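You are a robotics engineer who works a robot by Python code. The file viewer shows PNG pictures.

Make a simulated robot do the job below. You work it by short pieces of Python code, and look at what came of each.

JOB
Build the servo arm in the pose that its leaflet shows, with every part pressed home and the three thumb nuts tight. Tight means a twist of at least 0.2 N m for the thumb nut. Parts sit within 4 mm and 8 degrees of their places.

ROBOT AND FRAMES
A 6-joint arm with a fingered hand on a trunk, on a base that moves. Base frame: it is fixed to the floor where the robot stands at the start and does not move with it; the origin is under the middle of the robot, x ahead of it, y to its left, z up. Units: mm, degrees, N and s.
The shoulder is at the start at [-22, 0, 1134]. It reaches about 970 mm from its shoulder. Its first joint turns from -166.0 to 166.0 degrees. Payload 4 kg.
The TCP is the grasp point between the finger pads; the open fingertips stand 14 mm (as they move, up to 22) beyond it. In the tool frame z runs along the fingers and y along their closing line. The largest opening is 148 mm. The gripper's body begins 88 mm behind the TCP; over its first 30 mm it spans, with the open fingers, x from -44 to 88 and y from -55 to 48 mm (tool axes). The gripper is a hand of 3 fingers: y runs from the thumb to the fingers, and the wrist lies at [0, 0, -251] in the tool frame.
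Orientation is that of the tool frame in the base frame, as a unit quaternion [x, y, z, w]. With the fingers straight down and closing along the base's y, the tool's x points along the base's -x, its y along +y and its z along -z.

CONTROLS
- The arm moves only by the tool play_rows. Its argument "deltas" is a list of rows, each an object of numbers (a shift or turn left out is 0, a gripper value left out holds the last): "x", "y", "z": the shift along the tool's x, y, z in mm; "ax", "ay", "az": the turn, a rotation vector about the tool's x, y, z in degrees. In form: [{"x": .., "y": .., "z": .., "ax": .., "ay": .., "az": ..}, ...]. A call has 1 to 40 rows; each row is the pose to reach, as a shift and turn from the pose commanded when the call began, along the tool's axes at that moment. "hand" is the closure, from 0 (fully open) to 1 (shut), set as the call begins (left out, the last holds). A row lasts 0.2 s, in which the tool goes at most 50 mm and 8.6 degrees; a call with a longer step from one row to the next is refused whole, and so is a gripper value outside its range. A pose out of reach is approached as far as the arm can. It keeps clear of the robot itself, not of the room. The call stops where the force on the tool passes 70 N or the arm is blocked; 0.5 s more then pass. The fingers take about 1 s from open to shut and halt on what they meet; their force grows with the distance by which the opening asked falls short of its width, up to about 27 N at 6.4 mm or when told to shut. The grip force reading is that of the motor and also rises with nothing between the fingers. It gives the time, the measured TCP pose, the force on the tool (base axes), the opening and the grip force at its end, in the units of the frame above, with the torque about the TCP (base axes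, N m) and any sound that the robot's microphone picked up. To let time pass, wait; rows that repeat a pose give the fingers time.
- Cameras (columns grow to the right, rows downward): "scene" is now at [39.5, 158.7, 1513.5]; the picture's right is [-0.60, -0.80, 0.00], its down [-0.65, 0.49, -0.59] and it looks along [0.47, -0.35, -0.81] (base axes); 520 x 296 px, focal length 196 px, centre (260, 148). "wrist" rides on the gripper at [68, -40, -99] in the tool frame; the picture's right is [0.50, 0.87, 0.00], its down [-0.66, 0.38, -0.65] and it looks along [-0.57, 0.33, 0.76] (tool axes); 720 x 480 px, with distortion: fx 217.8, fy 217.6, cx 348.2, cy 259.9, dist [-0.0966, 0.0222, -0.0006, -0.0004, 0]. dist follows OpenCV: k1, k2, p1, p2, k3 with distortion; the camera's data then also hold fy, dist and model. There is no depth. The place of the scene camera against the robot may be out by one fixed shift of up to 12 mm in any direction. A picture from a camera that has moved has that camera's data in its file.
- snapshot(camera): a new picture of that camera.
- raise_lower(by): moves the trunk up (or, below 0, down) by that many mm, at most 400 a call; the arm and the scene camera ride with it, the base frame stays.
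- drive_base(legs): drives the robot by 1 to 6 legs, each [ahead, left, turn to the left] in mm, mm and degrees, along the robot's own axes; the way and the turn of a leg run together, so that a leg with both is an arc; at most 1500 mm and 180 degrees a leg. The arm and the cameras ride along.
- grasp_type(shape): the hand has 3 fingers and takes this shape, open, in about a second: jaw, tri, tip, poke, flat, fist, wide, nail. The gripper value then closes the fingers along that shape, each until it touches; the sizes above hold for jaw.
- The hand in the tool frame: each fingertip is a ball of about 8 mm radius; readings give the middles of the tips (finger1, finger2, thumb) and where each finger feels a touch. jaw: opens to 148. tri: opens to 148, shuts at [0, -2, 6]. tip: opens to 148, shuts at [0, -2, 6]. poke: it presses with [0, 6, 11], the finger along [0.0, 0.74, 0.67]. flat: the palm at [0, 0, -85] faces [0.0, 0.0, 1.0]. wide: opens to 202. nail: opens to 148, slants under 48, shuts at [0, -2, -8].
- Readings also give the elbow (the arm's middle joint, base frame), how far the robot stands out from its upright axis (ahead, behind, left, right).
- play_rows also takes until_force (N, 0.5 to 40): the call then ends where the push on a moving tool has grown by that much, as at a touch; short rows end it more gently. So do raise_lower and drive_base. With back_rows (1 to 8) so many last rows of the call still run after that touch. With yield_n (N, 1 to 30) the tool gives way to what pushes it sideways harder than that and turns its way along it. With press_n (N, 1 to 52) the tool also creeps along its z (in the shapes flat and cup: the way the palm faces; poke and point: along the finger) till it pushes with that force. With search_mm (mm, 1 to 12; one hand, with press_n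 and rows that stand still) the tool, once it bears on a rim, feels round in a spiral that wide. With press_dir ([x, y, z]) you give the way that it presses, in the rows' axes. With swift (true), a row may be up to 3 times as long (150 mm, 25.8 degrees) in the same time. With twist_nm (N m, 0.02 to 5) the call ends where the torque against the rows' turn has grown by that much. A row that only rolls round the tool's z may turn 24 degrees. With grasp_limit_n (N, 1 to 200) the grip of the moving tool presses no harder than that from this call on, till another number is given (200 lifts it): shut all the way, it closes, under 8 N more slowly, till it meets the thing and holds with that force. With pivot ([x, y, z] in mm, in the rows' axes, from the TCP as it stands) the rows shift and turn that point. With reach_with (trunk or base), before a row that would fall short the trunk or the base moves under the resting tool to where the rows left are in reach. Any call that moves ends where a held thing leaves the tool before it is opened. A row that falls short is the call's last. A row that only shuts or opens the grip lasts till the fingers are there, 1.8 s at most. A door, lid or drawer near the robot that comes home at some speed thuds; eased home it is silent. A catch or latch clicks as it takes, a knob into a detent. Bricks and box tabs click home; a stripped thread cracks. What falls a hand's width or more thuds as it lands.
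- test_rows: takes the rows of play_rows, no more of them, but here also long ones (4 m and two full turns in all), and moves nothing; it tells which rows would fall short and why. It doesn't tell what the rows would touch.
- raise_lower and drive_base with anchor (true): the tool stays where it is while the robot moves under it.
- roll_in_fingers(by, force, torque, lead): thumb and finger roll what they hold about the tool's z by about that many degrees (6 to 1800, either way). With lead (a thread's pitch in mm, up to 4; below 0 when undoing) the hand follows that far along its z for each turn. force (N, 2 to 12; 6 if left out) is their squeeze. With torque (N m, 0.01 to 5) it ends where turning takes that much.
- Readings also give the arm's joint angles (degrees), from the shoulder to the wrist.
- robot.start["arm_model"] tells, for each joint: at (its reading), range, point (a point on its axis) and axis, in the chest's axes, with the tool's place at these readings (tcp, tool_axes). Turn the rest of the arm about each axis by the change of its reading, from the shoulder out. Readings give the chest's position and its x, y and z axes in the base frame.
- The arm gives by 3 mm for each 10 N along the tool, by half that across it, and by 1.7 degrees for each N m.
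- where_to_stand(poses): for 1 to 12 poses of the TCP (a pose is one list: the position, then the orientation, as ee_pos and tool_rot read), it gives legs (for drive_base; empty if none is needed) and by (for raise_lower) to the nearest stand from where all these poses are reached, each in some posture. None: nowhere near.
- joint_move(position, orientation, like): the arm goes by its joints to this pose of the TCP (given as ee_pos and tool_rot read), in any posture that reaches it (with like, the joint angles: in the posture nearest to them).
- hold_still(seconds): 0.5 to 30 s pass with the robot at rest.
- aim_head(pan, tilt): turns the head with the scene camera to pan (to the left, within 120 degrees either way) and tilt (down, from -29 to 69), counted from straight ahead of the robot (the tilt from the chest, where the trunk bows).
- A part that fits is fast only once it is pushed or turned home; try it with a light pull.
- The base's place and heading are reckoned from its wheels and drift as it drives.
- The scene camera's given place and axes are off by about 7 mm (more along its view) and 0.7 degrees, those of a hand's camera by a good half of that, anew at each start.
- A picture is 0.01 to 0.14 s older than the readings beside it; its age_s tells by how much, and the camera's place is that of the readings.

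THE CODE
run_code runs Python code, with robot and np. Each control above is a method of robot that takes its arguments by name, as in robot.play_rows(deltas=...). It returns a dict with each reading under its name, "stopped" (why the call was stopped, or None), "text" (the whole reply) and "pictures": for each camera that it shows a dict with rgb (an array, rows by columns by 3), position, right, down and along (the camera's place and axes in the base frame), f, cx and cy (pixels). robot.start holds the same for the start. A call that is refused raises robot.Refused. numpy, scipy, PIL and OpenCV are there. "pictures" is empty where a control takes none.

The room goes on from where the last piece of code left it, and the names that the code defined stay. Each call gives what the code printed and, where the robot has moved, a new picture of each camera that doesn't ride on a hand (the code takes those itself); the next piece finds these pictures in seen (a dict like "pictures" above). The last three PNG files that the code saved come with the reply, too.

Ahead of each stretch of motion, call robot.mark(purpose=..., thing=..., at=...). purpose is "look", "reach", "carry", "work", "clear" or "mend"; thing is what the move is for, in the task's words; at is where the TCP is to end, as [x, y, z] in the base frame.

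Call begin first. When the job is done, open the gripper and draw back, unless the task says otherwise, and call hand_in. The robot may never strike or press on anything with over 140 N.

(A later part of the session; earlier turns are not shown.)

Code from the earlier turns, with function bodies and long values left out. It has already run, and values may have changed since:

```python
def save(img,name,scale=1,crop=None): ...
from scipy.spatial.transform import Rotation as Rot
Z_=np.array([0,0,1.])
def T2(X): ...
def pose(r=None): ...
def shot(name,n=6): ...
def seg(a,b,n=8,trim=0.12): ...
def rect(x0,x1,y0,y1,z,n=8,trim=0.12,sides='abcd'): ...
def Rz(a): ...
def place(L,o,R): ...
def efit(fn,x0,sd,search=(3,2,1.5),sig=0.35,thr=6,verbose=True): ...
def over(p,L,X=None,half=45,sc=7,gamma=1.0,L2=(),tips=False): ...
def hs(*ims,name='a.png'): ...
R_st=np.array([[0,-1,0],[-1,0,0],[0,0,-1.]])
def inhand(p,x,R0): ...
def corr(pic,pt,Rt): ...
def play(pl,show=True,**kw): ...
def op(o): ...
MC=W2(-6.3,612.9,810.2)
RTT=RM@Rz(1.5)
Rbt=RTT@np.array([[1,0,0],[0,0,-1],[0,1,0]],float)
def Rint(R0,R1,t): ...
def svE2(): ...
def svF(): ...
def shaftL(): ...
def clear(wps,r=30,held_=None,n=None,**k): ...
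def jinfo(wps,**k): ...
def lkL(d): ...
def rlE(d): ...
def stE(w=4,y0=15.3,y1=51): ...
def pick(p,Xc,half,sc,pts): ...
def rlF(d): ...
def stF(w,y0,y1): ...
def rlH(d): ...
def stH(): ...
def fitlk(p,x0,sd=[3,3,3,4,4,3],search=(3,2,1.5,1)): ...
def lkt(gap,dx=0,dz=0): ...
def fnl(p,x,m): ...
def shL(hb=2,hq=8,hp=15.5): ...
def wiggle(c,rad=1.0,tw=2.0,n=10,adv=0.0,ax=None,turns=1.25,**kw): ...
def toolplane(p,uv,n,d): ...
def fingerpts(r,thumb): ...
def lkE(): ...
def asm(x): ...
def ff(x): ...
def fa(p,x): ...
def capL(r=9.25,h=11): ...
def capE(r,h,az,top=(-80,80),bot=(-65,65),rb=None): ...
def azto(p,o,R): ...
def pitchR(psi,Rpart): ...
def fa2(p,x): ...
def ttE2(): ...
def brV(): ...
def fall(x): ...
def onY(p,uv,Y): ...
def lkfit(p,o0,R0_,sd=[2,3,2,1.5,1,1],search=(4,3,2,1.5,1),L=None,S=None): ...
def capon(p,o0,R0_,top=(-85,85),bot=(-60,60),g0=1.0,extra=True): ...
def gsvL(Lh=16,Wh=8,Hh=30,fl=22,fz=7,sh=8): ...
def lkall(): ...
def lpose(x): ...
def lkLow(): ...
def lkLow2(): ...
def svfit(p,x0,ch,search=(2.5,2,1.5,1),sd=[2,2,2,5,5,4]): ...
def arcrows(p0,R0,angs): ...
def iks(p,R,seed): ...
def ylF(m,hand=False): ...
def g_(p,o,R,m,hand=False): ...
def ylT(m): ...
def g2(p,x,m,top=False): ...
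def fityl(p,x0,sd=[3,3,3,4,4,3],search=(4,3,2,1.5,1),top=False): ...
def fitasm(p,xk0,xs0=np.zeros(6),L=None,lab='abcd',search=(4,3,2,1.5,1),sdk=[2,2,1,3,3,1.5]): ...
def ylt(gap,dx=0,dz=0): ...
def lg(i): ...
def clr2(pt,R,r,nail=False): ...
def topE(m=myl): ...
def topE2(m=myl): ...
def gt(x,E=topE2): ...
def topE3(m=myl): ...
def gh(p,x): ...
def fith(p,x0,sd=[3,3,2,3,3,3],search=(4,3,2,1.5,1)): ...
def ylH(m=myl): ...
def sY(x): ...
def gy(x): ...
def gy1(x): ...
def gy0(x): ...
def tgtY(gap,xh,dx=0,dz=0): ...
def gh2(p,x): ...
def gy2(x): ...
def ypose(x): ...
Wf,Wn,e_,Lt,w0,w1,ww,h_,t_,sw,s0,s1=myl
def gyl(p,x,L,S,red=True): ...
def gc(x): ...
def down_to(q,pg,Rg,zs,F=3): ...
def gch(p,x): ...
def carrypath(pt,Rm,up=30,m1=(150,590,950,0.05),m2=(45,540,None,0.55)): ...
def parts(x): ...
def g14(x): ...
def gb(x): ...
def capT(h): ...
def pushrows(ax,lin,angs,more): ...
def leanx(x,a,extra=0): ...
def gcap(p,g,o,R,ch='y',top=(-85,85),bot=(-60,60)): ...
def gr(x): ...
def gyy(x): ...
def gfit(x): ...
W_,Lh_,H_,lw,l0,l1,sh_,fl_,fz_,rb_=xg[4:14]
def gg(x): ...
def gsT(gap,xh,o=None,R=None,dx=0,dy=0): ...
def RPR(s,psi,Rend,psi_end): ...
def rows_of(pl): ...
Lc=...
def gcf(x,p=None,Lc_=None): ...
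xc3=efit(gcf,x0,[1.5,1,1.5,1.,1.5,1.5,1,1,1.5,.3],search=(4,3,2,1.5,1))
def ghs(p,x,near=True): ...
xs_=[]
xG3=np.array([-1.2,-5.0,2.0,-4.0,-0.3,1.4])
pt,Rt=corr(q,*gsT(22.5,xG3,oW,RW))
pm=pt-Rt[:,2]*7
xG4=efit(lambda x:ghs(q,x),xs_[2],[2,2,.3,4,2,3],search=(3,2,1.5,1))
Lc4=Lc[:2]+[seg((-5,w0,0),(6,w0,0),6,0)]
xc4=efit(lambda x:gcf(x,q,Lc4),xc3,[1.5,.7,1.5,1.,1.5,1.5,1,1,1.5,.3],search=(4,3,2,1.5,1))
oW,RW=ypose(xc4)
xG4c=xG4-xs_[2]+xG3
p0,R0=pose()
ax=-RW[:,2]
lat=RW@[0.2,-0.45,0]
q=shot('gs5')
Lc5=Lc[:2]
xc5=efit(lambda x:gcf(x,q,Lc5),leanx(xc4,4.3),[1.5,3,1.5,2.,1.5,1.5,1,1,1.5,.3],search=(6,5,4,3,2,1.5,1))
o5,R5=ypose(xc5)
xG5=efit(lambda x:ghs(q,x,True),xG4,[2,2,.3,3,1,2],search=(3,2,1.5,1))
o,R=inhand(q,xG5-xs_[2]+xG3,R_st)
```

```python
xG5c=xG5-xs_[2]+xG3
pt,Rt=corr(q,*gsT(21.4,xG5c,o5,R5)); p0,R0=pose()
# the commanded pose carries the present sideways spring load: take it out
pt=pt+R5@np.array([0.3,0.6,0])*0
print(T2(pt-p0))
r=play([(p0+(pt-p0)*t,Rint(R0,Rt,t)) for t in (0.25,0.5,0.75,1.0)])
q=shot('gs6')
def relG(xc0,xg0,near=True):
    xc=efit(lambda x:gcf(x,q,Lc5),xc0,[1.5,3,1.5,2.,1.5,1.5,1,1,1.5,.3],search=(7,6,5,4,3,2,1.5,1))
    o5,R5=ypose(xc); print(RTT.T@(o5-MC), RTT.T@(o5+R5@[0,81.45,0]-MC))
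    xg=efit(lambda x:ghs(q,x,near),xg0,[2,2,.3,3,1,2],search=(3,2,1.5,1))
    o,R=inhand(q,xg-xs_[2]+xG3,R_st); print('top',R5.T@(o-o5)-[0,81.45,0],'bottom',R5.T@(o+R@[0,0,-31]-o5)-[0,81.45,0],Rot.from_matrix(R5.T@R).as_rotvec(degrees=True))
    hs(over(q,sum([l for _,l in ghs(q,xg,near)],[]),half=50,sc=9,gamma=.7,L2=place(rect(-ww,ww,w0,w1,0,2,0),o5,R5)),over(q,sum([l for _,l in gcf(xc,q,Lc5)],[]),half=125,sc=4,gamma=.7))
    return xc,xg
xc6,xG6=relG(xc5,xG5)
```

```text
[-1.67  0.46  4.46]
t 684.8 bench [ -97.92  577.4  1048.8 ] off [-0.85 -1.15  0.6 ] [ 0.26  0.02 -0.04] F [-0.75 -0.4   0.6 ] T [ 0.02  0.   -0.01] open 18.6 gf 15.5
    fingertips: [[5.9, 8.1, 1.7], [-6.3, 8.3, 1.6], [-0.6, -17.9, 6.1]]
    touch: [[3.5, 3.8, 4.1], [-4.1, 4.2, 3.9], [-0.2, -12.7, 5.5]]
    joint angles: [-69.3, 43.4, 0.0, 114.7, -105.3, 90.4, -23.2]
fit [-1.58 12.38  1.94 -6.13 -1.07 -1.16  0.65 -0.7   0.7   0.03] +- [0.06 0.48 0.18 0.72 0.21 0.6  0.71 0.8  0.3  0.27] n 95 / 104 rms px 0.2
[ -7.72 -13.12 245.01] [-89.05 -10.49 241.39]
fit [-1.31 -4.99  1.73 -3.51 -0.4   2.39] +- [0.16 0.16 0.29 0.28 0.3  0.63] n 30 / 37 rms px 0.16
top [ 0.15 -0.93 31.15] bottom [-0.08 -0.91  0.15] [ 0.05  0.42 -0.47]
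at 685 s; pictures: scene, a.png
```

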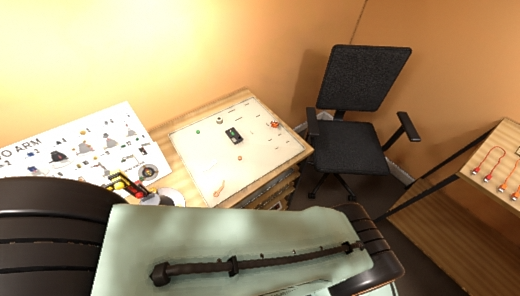

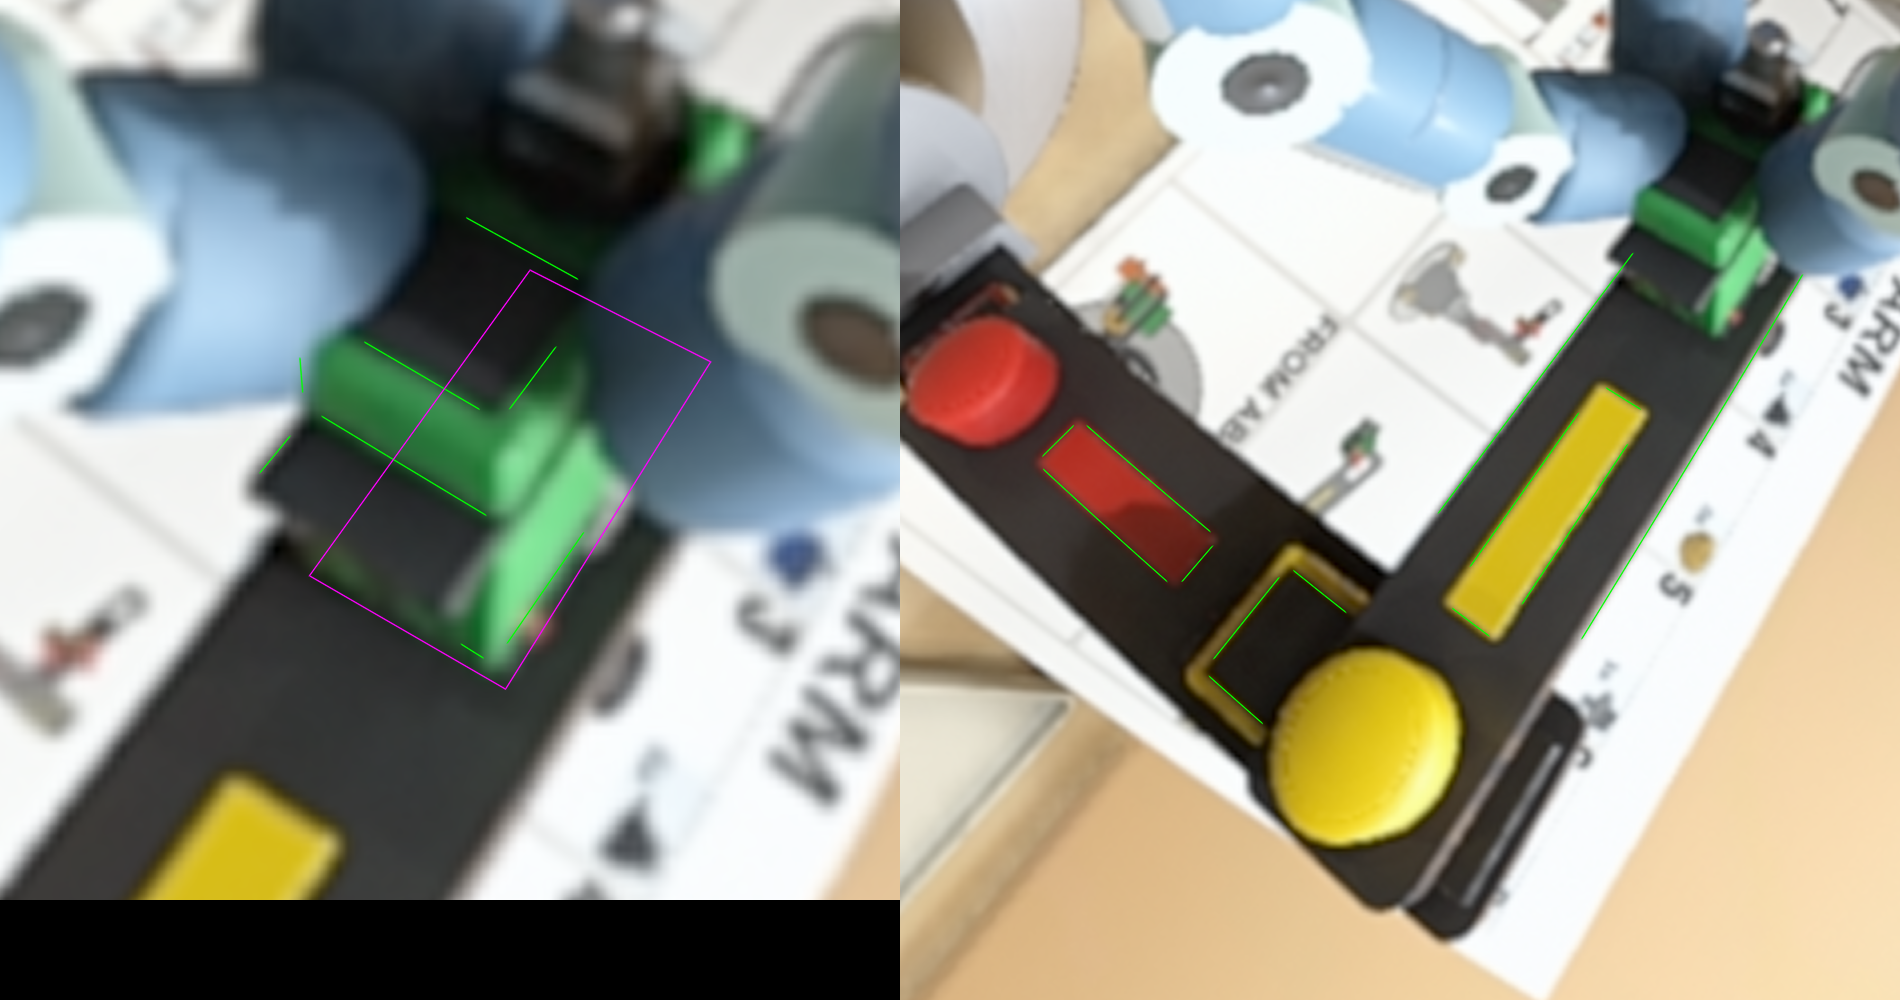

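```python
o6,R6=ypose(xc6); p0,R0=pose(); ax=-R6[:,2]; lat=R6@[0.1,0.9,0]
r=play([(p0+lat+ax*s,R0) for s in (0.5,2,4,6,8.5,11,13.5,16,18)],until_force=2.5)
q=shot('gs7')
xc7,xG7=relG(xc6,xG6,False)
```

```text
t 687.4 bench [ -96.71  594.35 1048.16] off [-0.93 -0.94  1.08] [ 0.3   0.03 -0.07] F [-0.14 -1.23  0.9 ] T [ 0.03 -0.01 -0.03] open 18.8 gf 14.8
    fingertips: [[5.9, 8.1, 1.7], [-6.3, 8.3, 1.6], [-0.6, -17.9, 6.1]]
    touch: [[3.1, 4.1, 4.1], [-3.1, 3.8, 4.8], [-0.3, -13.7, 5.8]]
    joint angles: [-67.2, 43.7, 0.0, 113.6, -107.2, 89.5, -23.7]
    stopped in row 9: the force on the tool changed by as much as was asked; the commanded pose now lies on the row's line, as far along as the tool got
fit [-1.62 11.65  1.21 -5.36 -1.33 -1.25  0.66 -0.51  0.52  0.16] +- [0.05 0.4  0.17 0.62 0.24 0.53 0.62 0.77 0.3  0.26] n 92 / 104 rms px 0.19
[ -7.75 -13.85 244.28] [-89.06 -11.08 240.31]
fit [-1.43 -5.1   1.79  0.09 -1.41  1.92] +- [0.16 0.23 0.3  1.52 0.67 1.  ] n 18 / 27 rms px 0.15
top [ 1.33  0.13 13.32] bottom [  2.67   0.75 -17.64] [ 1.15 -2.47 -0.28]
at 687 s; pictures: scene, a.png
```

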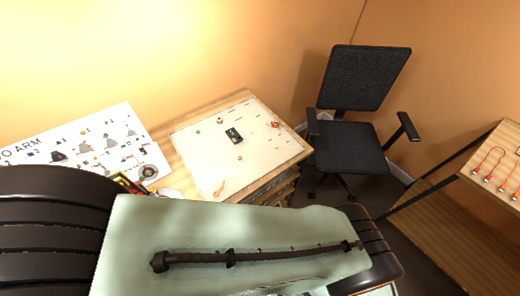

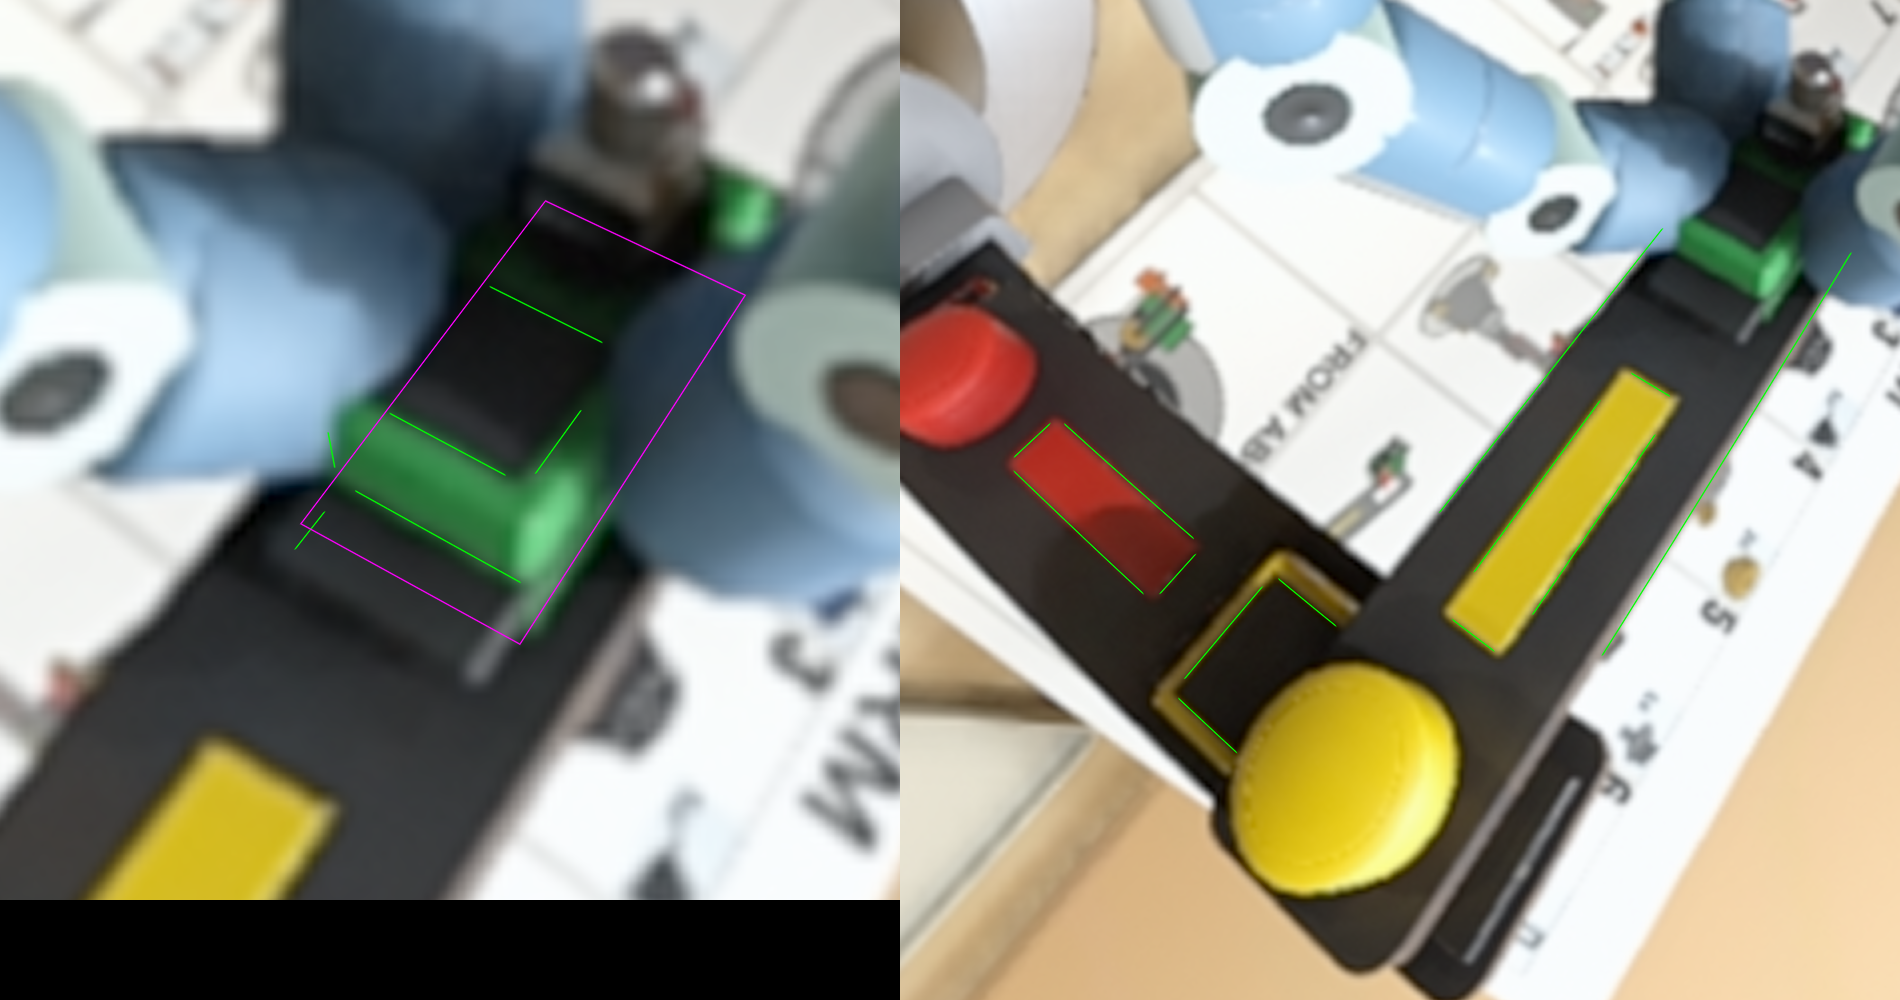

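```python
robot.mark(purpose='work',thing='green servo',at=[float(v) for v in pose()[0]+ax*6])
p0,R0=pose()
r=play([(p0+ax*s+Z_*0.1*s,R0) for s in (1,2,3,4,5,6,7,8)],until_force=3.5)
q=shot('gs8')
xc8,xG8=relG(xc7,xG6,False)
```

```text
t 689.7 bench [ -96.29  599.06 1048.13] off [-1.31 -2.3   1.05] [ 0.32 -0.01  0.  ] F [-0.91 -3.04  0.4 ] T [ 0.04 -0.    0.04] open 18.8 gf 14.9
    fingertips: [[5.9, 8.1, 1.7], [-6.3, 8.3, 1.6], [-0.6, -17.9, 6.1]]
    touch: [[4.8, 4.5, 4.4], [-4.4, 4.2, 3.9], [0.1, -13.7, 7.1]]
    joint angles: [-66.6, 43.7, 0.0, 113.4, -107.9, 89.2, -23.9]
    stopped in row 8: the force on the tool changed by as much as was asked; the commanded pose now lies on the row's line, as far along as the tool got
fit [-1.66 15.24  2.6  -6.57 -1.36 -1.69  0.3  -0.37  0.47  0.24] +- [0.05 0.38 0.16 0.63 0.22 0.51 0.63 0.76 0.27 0.26] n 87 / 104 rms px 0.18
[ -7.8  -10.26 245.67] [-89.08  -6.92 241.59]
fit [-1.38 -5.13  1.79 -0.11 -1.24  2.  ] +- [0.16 0.23 0.3  1.5  0.67 1.  ] n 18 / 27 rms px 0.14
top [ 0.94 -0.1  12.71] bottom [  2.85   0.65 -18.22] [ 1.4  -3.52 -0.35]
at 690 s; pictures: scene, a.png
```

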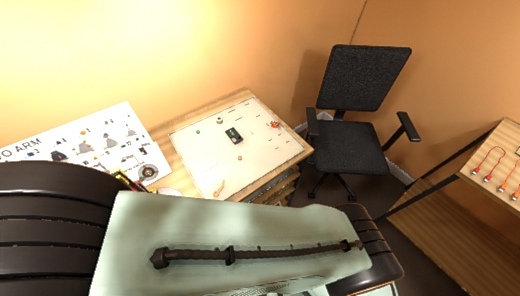

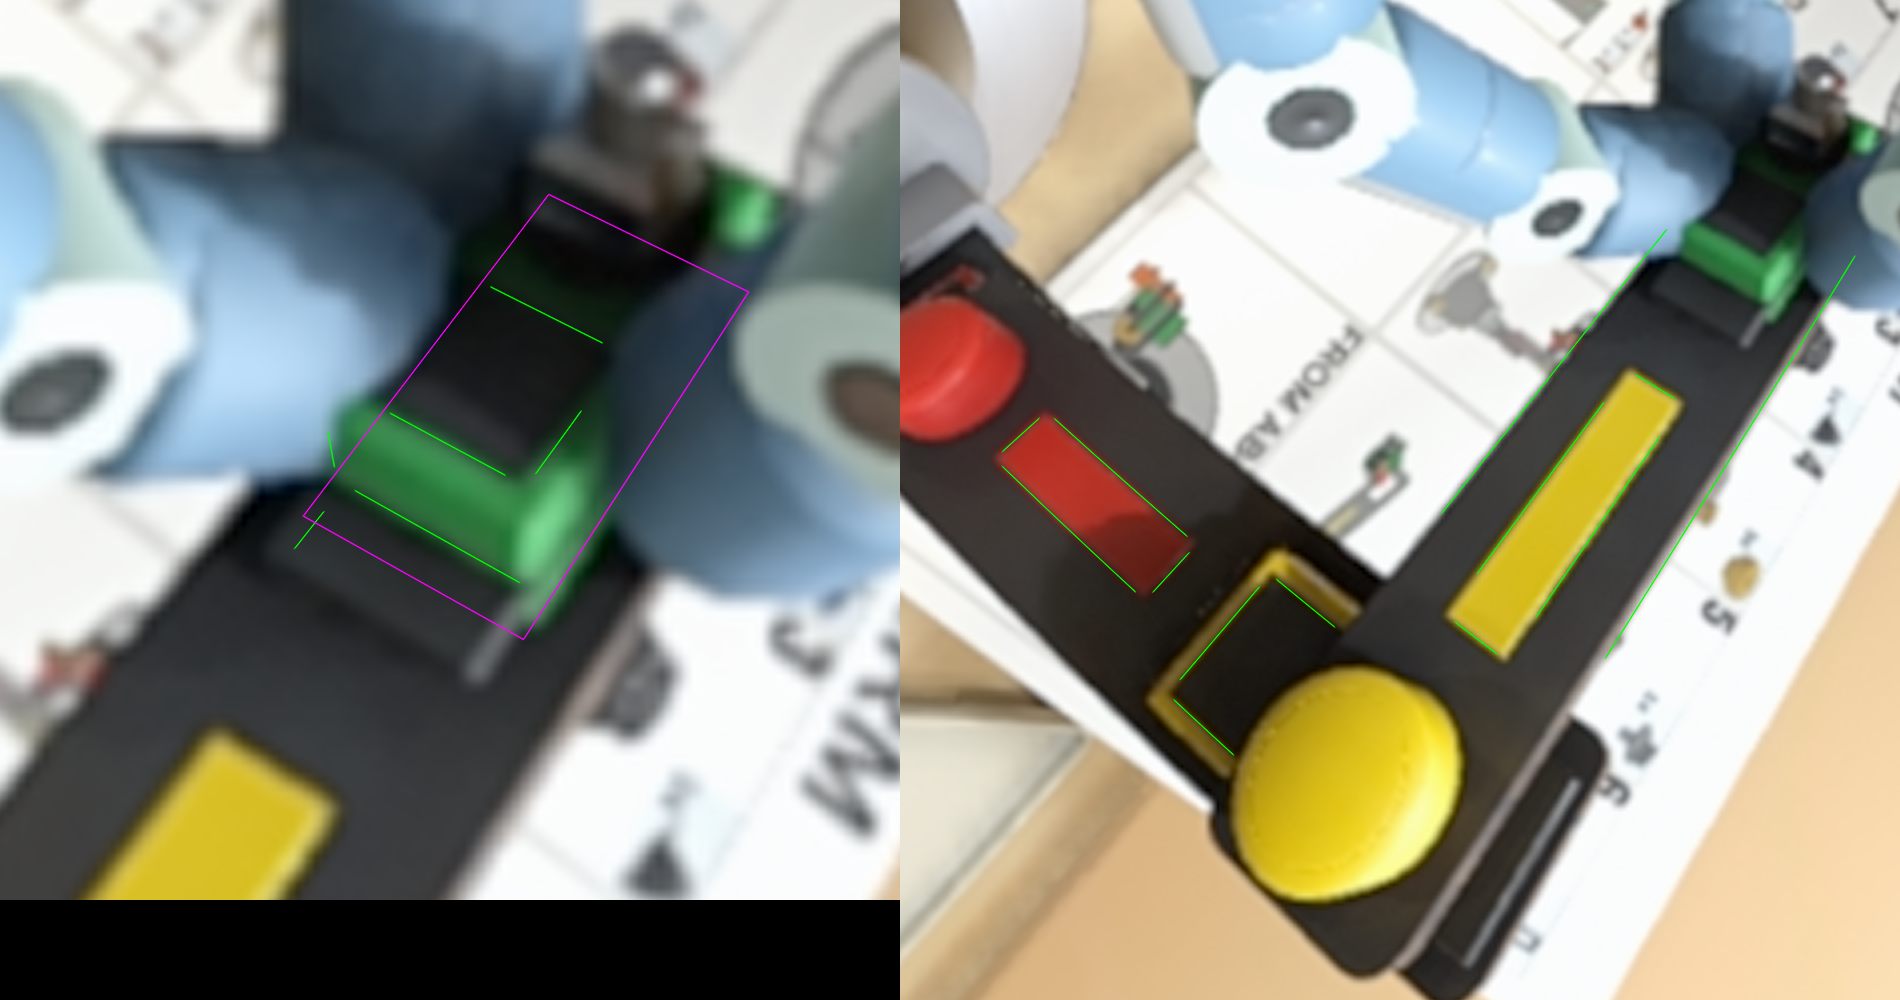

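```python
p0,R0=pose(); c=p0+R0@np.array([-1.3,-5,6.0])
pl=[]
for a,s in ((2.4,0.3),(4.8,0.9),(7,1.7),(7,2.6),(7,3.5),(7,4.4)):
    Rw=Rot.from_rotvec(RTT[:,0]*np.radians(a)).as_matrix(); pl.append((c+Rw@(p0-c)+ax*s,Rw@R0))
r=play(pl,until_force=3,grasp_limit_n=9,hand=1.0)
q=shot('gs9')
xc9,xG9=relG(xc8,xG6,False)
```

```text
t 691.1 bench [ -95.61  602.13 1047.34] off [-1.23 -4.21  1.29] [0.13 0.04 0.06] F [-0.89 -5.46  1.5 ] T [0.01 0.01 0.01] open 19.1 gf 8.9
    fingertips: [[5.5, 6.5, 2.4], [-7.2, 7.6, 2.0], [-0.1, -18.9, 5.8]]
    touch: [[4.0, 5.6, 6.3], [-4.3, 3.5, 4.1], [-0.2, -14.1, 6.0]]
    joint angles: [-65.6, 48.1, 0.0, 111.7, -111.0, 96.1, -21.1]
fit [-1.63 17.8   2.67 -8.03 -0.56 -2.03  0.92 -0.53  1.09  0.19] +- [0.05 0.44 0.13 0.64 0.16 0.55 0.65 0.76 0.23 0.27] n 98 / 104 rms px 0.21
[ -7.76  -7.7  245.74] [-89.07  -3.88 242.7 ]
fit [-1.37 -5.66  1.71 -8.13 -0.61  1.4 ] +- [0.17 0.25 0.28 1.5  0.68 1.15] n 23 / 27 rms px 0.16
top [-1.31 -0.25 13.25] bottom [  0.72   0.18 -17.68] [ 0.77 -3.77  0.72]
at 691 s; pictures: scene, a.png
```

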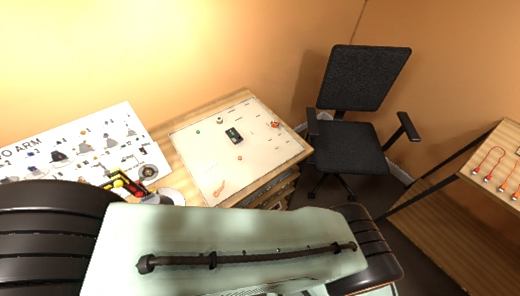

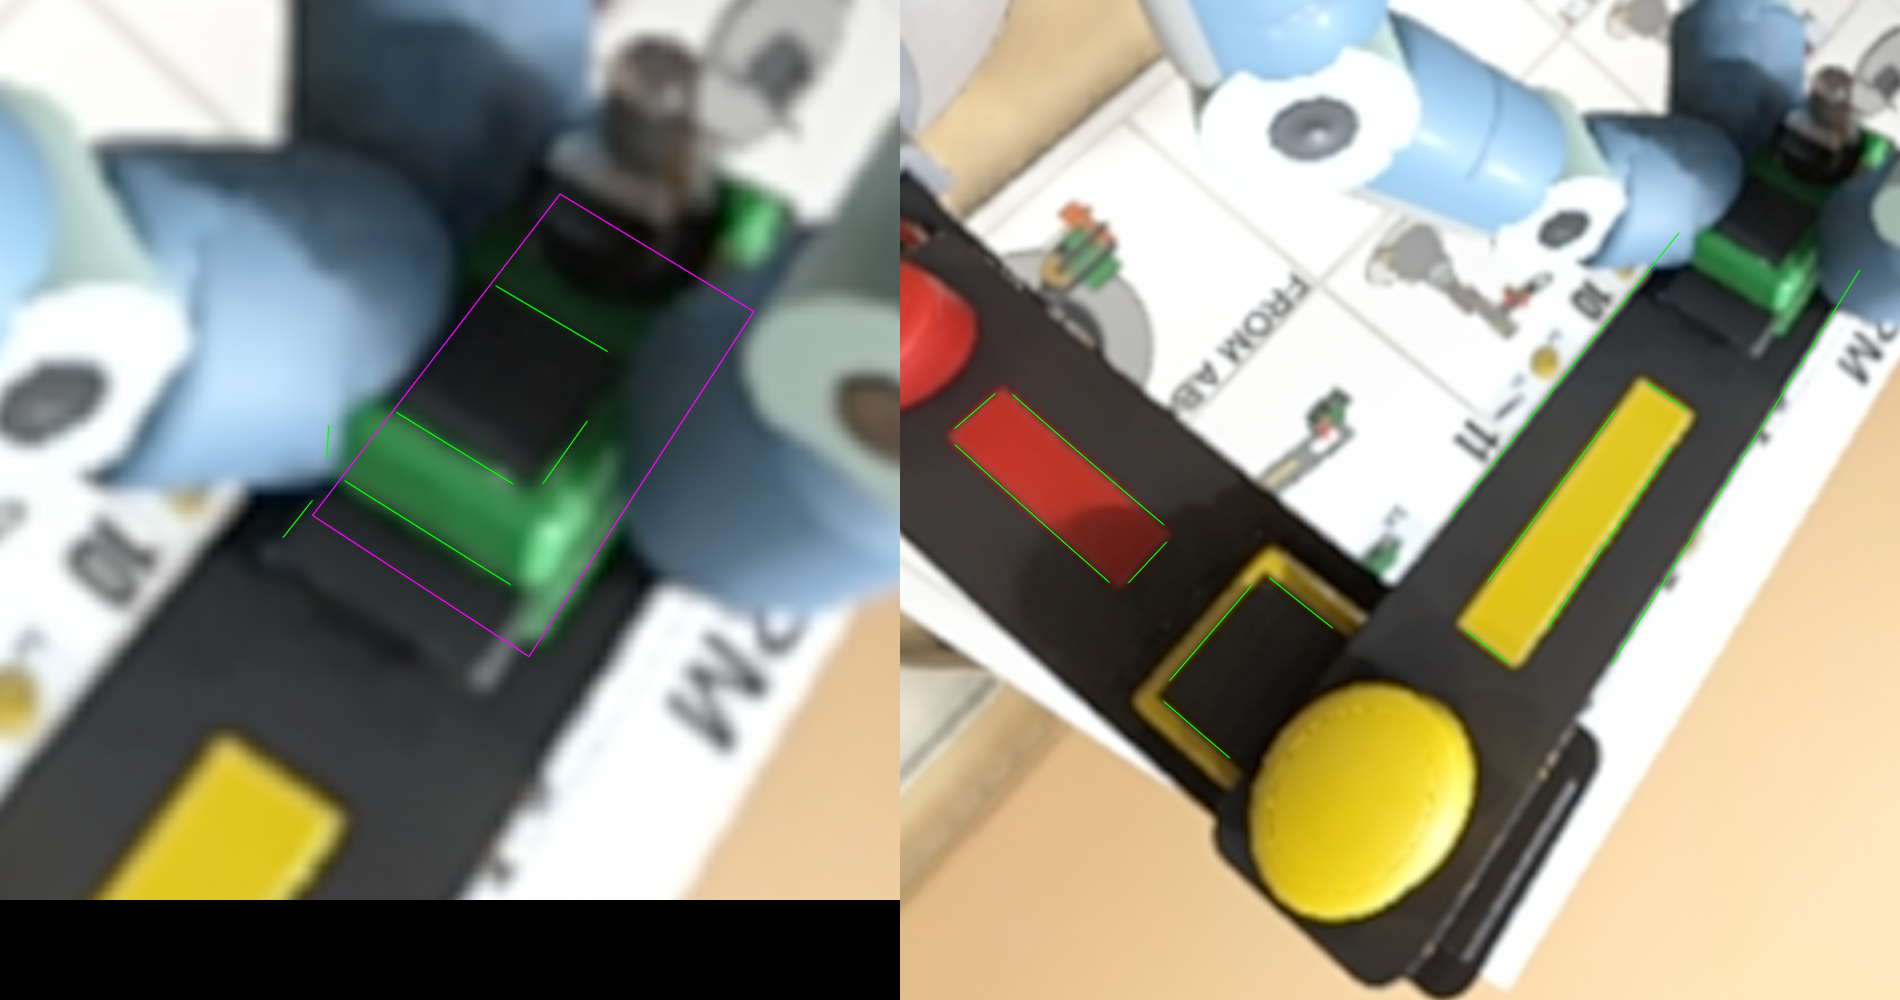

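```python
oW,RW=ypose(xc4); p0,R0=pose(); nz=RW[:,2]
nailT=np.array([0,-24.8,16.0])
lab_=oW+RW@[0,81.45-8.5,13]
pP=lab_+nz*4-R0@nailT
print(T2(p0),T2(pP),T2(R0[:,2]))
back=[(p0+nz*s,R0) for s in (2.5,5.5)]
r=play(back)
p0,R0=pose()
pb=p0+nz*(nz@(pP-p0))
rows=[(p0+nz*s,R0) for s in (1.5,5,10,17)]+[(p0+(pb-p0)*0.8,R0),(pb+nz*1.5+(pP-pb)*0.12,R0),(pb+nz*2+(pP-pb)*0.5,R0),(pb+nz*1+(pP-pb)*0.88,R0),(pP,R0)]
robot.mark(purpose='reach',thing='green servo',at=[float(v) for v in pP])
r=play(rows,hand=op(36))
q=shot('gs10')
xc10=efit(lambda x:gcf(x,q,Lc5),xc4,[1.5,3,1.5,2.,1.5,1.5,1,1,1.5,.3],search=(7,6,5,4,3,2,1.5,1))
o5,R5=ypose(xc10); print(RTT.T@(o5-MC), RTT.T@(o5+R5@[0,81.45,0]-MC))
hs(over(q,place(gsvL(15,7.5,28,21,8,6.8)+rect(-lw,lw,l0,l1,.3,2,0),o5+R5@[0,81.45,10],R5),half=50,sc=9,gamma=.7,tips=True),over(q,sum([l for _,l in gcf(xc10,q,Lc5)],[]),half=125,sc=4,gamma=.7))
```

```text
[ -94.38  606.34 1046.05] [ -88.66  566.04 1021.72] [0.12 0.99 0.1 ]
t 691.7 bench [ -96.03  598.72 1047.26] off [-1.07 -2.16  1.28] [0.18 0.06 0.04] F [-1.35 -2.8   1.2 ] T [-0.    0.01  0.01] open 18.6 gf 8.8
    fingertips: [[5.5, 6.5, 2.4], [-7.2, 7.6, 2.0], [-0.1, -17.7, 5.8]]
    touch: [[3.5, 4.6, 6.1], [-4.1, 3.7, 3.6], [-0.3, -13.0, 5.8]]
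    joint angles: [-66.0, 48.0, 0.0, 112.0, -110.6, 96.4, -20.9]
t 693.9 bench [ -88.89  565.01 1021.9 ] off [-0.22 -1.03  0.18] [ 0.07 -0.09 -0.01] F [ 0.15 -0.38 -0.1 ] T [0.02 0.01 0.01] open 35.7 gf 0.1
    fingertips: [[22.4, 13.4, 5.5], [-22.7, 12.2, 5.3], [-0.1, -26.4, 5.7]]
    joint angles: [-69.3, 51.0, 0.0, 114.2, -106.8, 99.0, -16.4]
fit [-0.78  2.62 -0.96 -1.34 -1.4   0.77 -0.15  0.67 -0.97 -0.18] +- [0.21 0.71 0.09 0.67 0.12 0.86 0.72 0.91 0.26 0.29] n 75 / 104 rms px 0.21
[ -6.92 -22.88 242.11] [-88.28 -22.77 238.22]
at 694 s; pictures: scene, a.png
```

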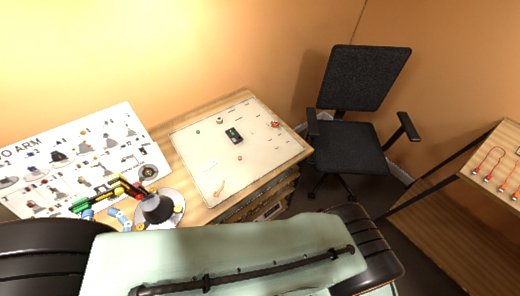

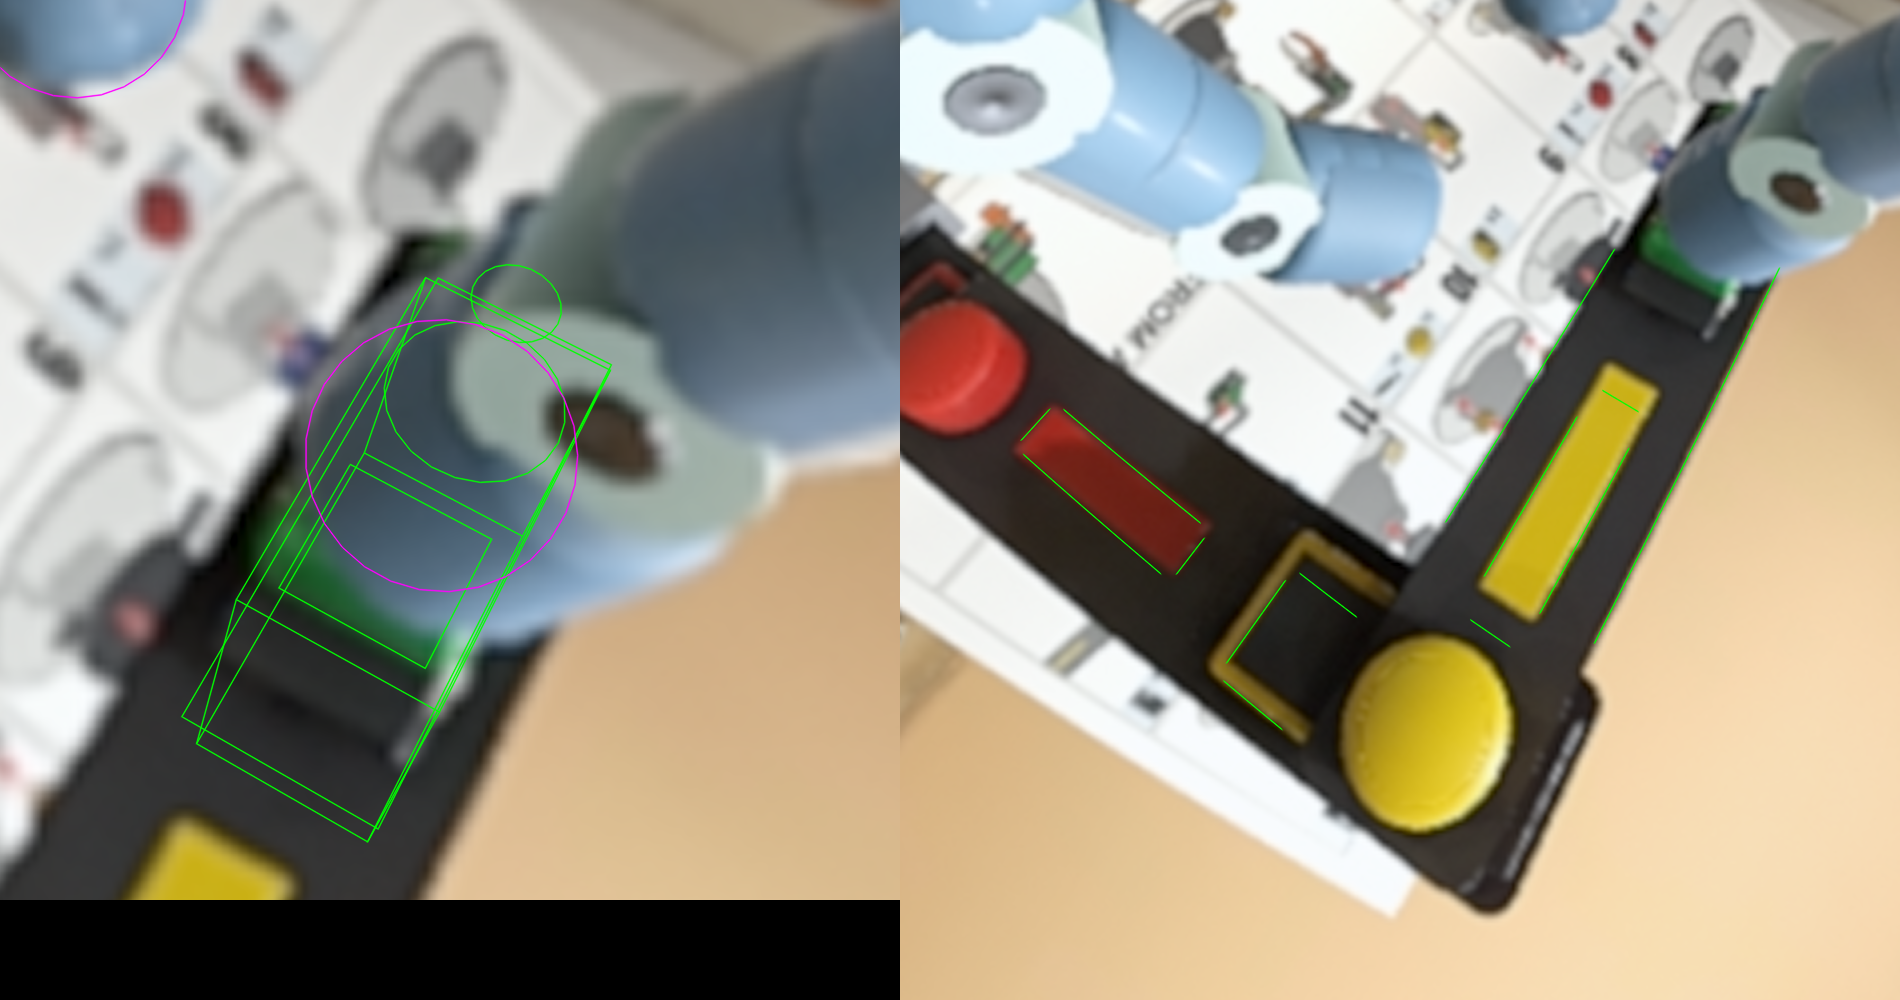

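```python
x0=xc10.copy(); x0[0]-=3.5; x0[4]-=0.5; x0[8]+=2.5
xc10=efit(lambda x:gcf(x,q,Lc5),x0,[2.5,3,1.5,2.,1.5,1.5,1,1,2,.3],search=(5,4,3,2,1.5,1))
o5,R5=ypose(xc10); print(RTT.T@(o5-MC), RTT.T@(o5+R5@[0,81.45,0]-MC))
def rep(x):
    o,R,os_,Rr,ol=parts(x); print('yellow hole',RTT.T@(o-MC),'red hole',RTT.T@(ol-MC),'red rot',Rot.from_matrix(RTT.T@Rr@Rbt.T@RTT).as_rotvec(degrees=True),'yellow rot',Rot.from_matrix(RTT.T@R@Rz(-90)@Rbt.T@RTT).as_rotvec(degrees=True))
for x in (xc3,xc4,xc6,xc9,xc10): rep(x)
hs(over(q,place(gsvL(15,7.5,28,21,8,6.8)+rect(-lw,lw,l0,l1,.3,2,0),o5+R5@[0,81.45,10],R5),half=50,sc=9,gamma=.7,tips=True),over(q,sum([l for _,l in gcf(xc10,q,Lc5)],[]),half=125,sc=4,gamma=.7))
save(q['rgb'],'b.png',2)
```

```text
fit [-4.76  0.92 -1.02 -0.97 -1.57 -1.06  0.38 -0.27  1.39 -0.26] +- [0.05 0.5  0.08 0.62 0.13 0.56 0.66 0.78 0.24 0.29] n 102 / 104 rms px 0.17
[-10.89 -24.58 242.06] [-92.19 -21.86 237.91]
yellow hole [ -5.66 -24.75 242.06] red hole [ -0.84  -5.87 147.09] red rot [ 1.02 -2.52 -1.98] yellow rot [ 0.94 -1.98 -1.24]
yellow hole [ -5.47 -24.76 240.9 ] red hole [ -0.56  -6.05 145.92] red rot [ 1.   -2.63 -1.76] yellow rot [ 0.8  -2.28 -0.95]
yellow hole [ -7.72 -13.12 245.01] red hole [ -1.71  -2.04 148.89] red rot [-3.59 -3.21 -2.6 ] yellow rot [-4.25 -2.48 -1.94]
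yellow hole [ -7.76  -7.7  245.74] red hole [ -1.77   0.69 149.32] red rot [-5.27 -3.13 -3.25] yellow rot [-6.17 -2.   -2.8 ]
yellow hole [-10.89 -24.58 242.06] red hole [ -3.03  -5.67 147.35] red rot [ 1.28 -4.33 -2.16] yellow rot [ 0.92 -2.93 -1.89]
at 694 s; pictures: a.png, b.png
```

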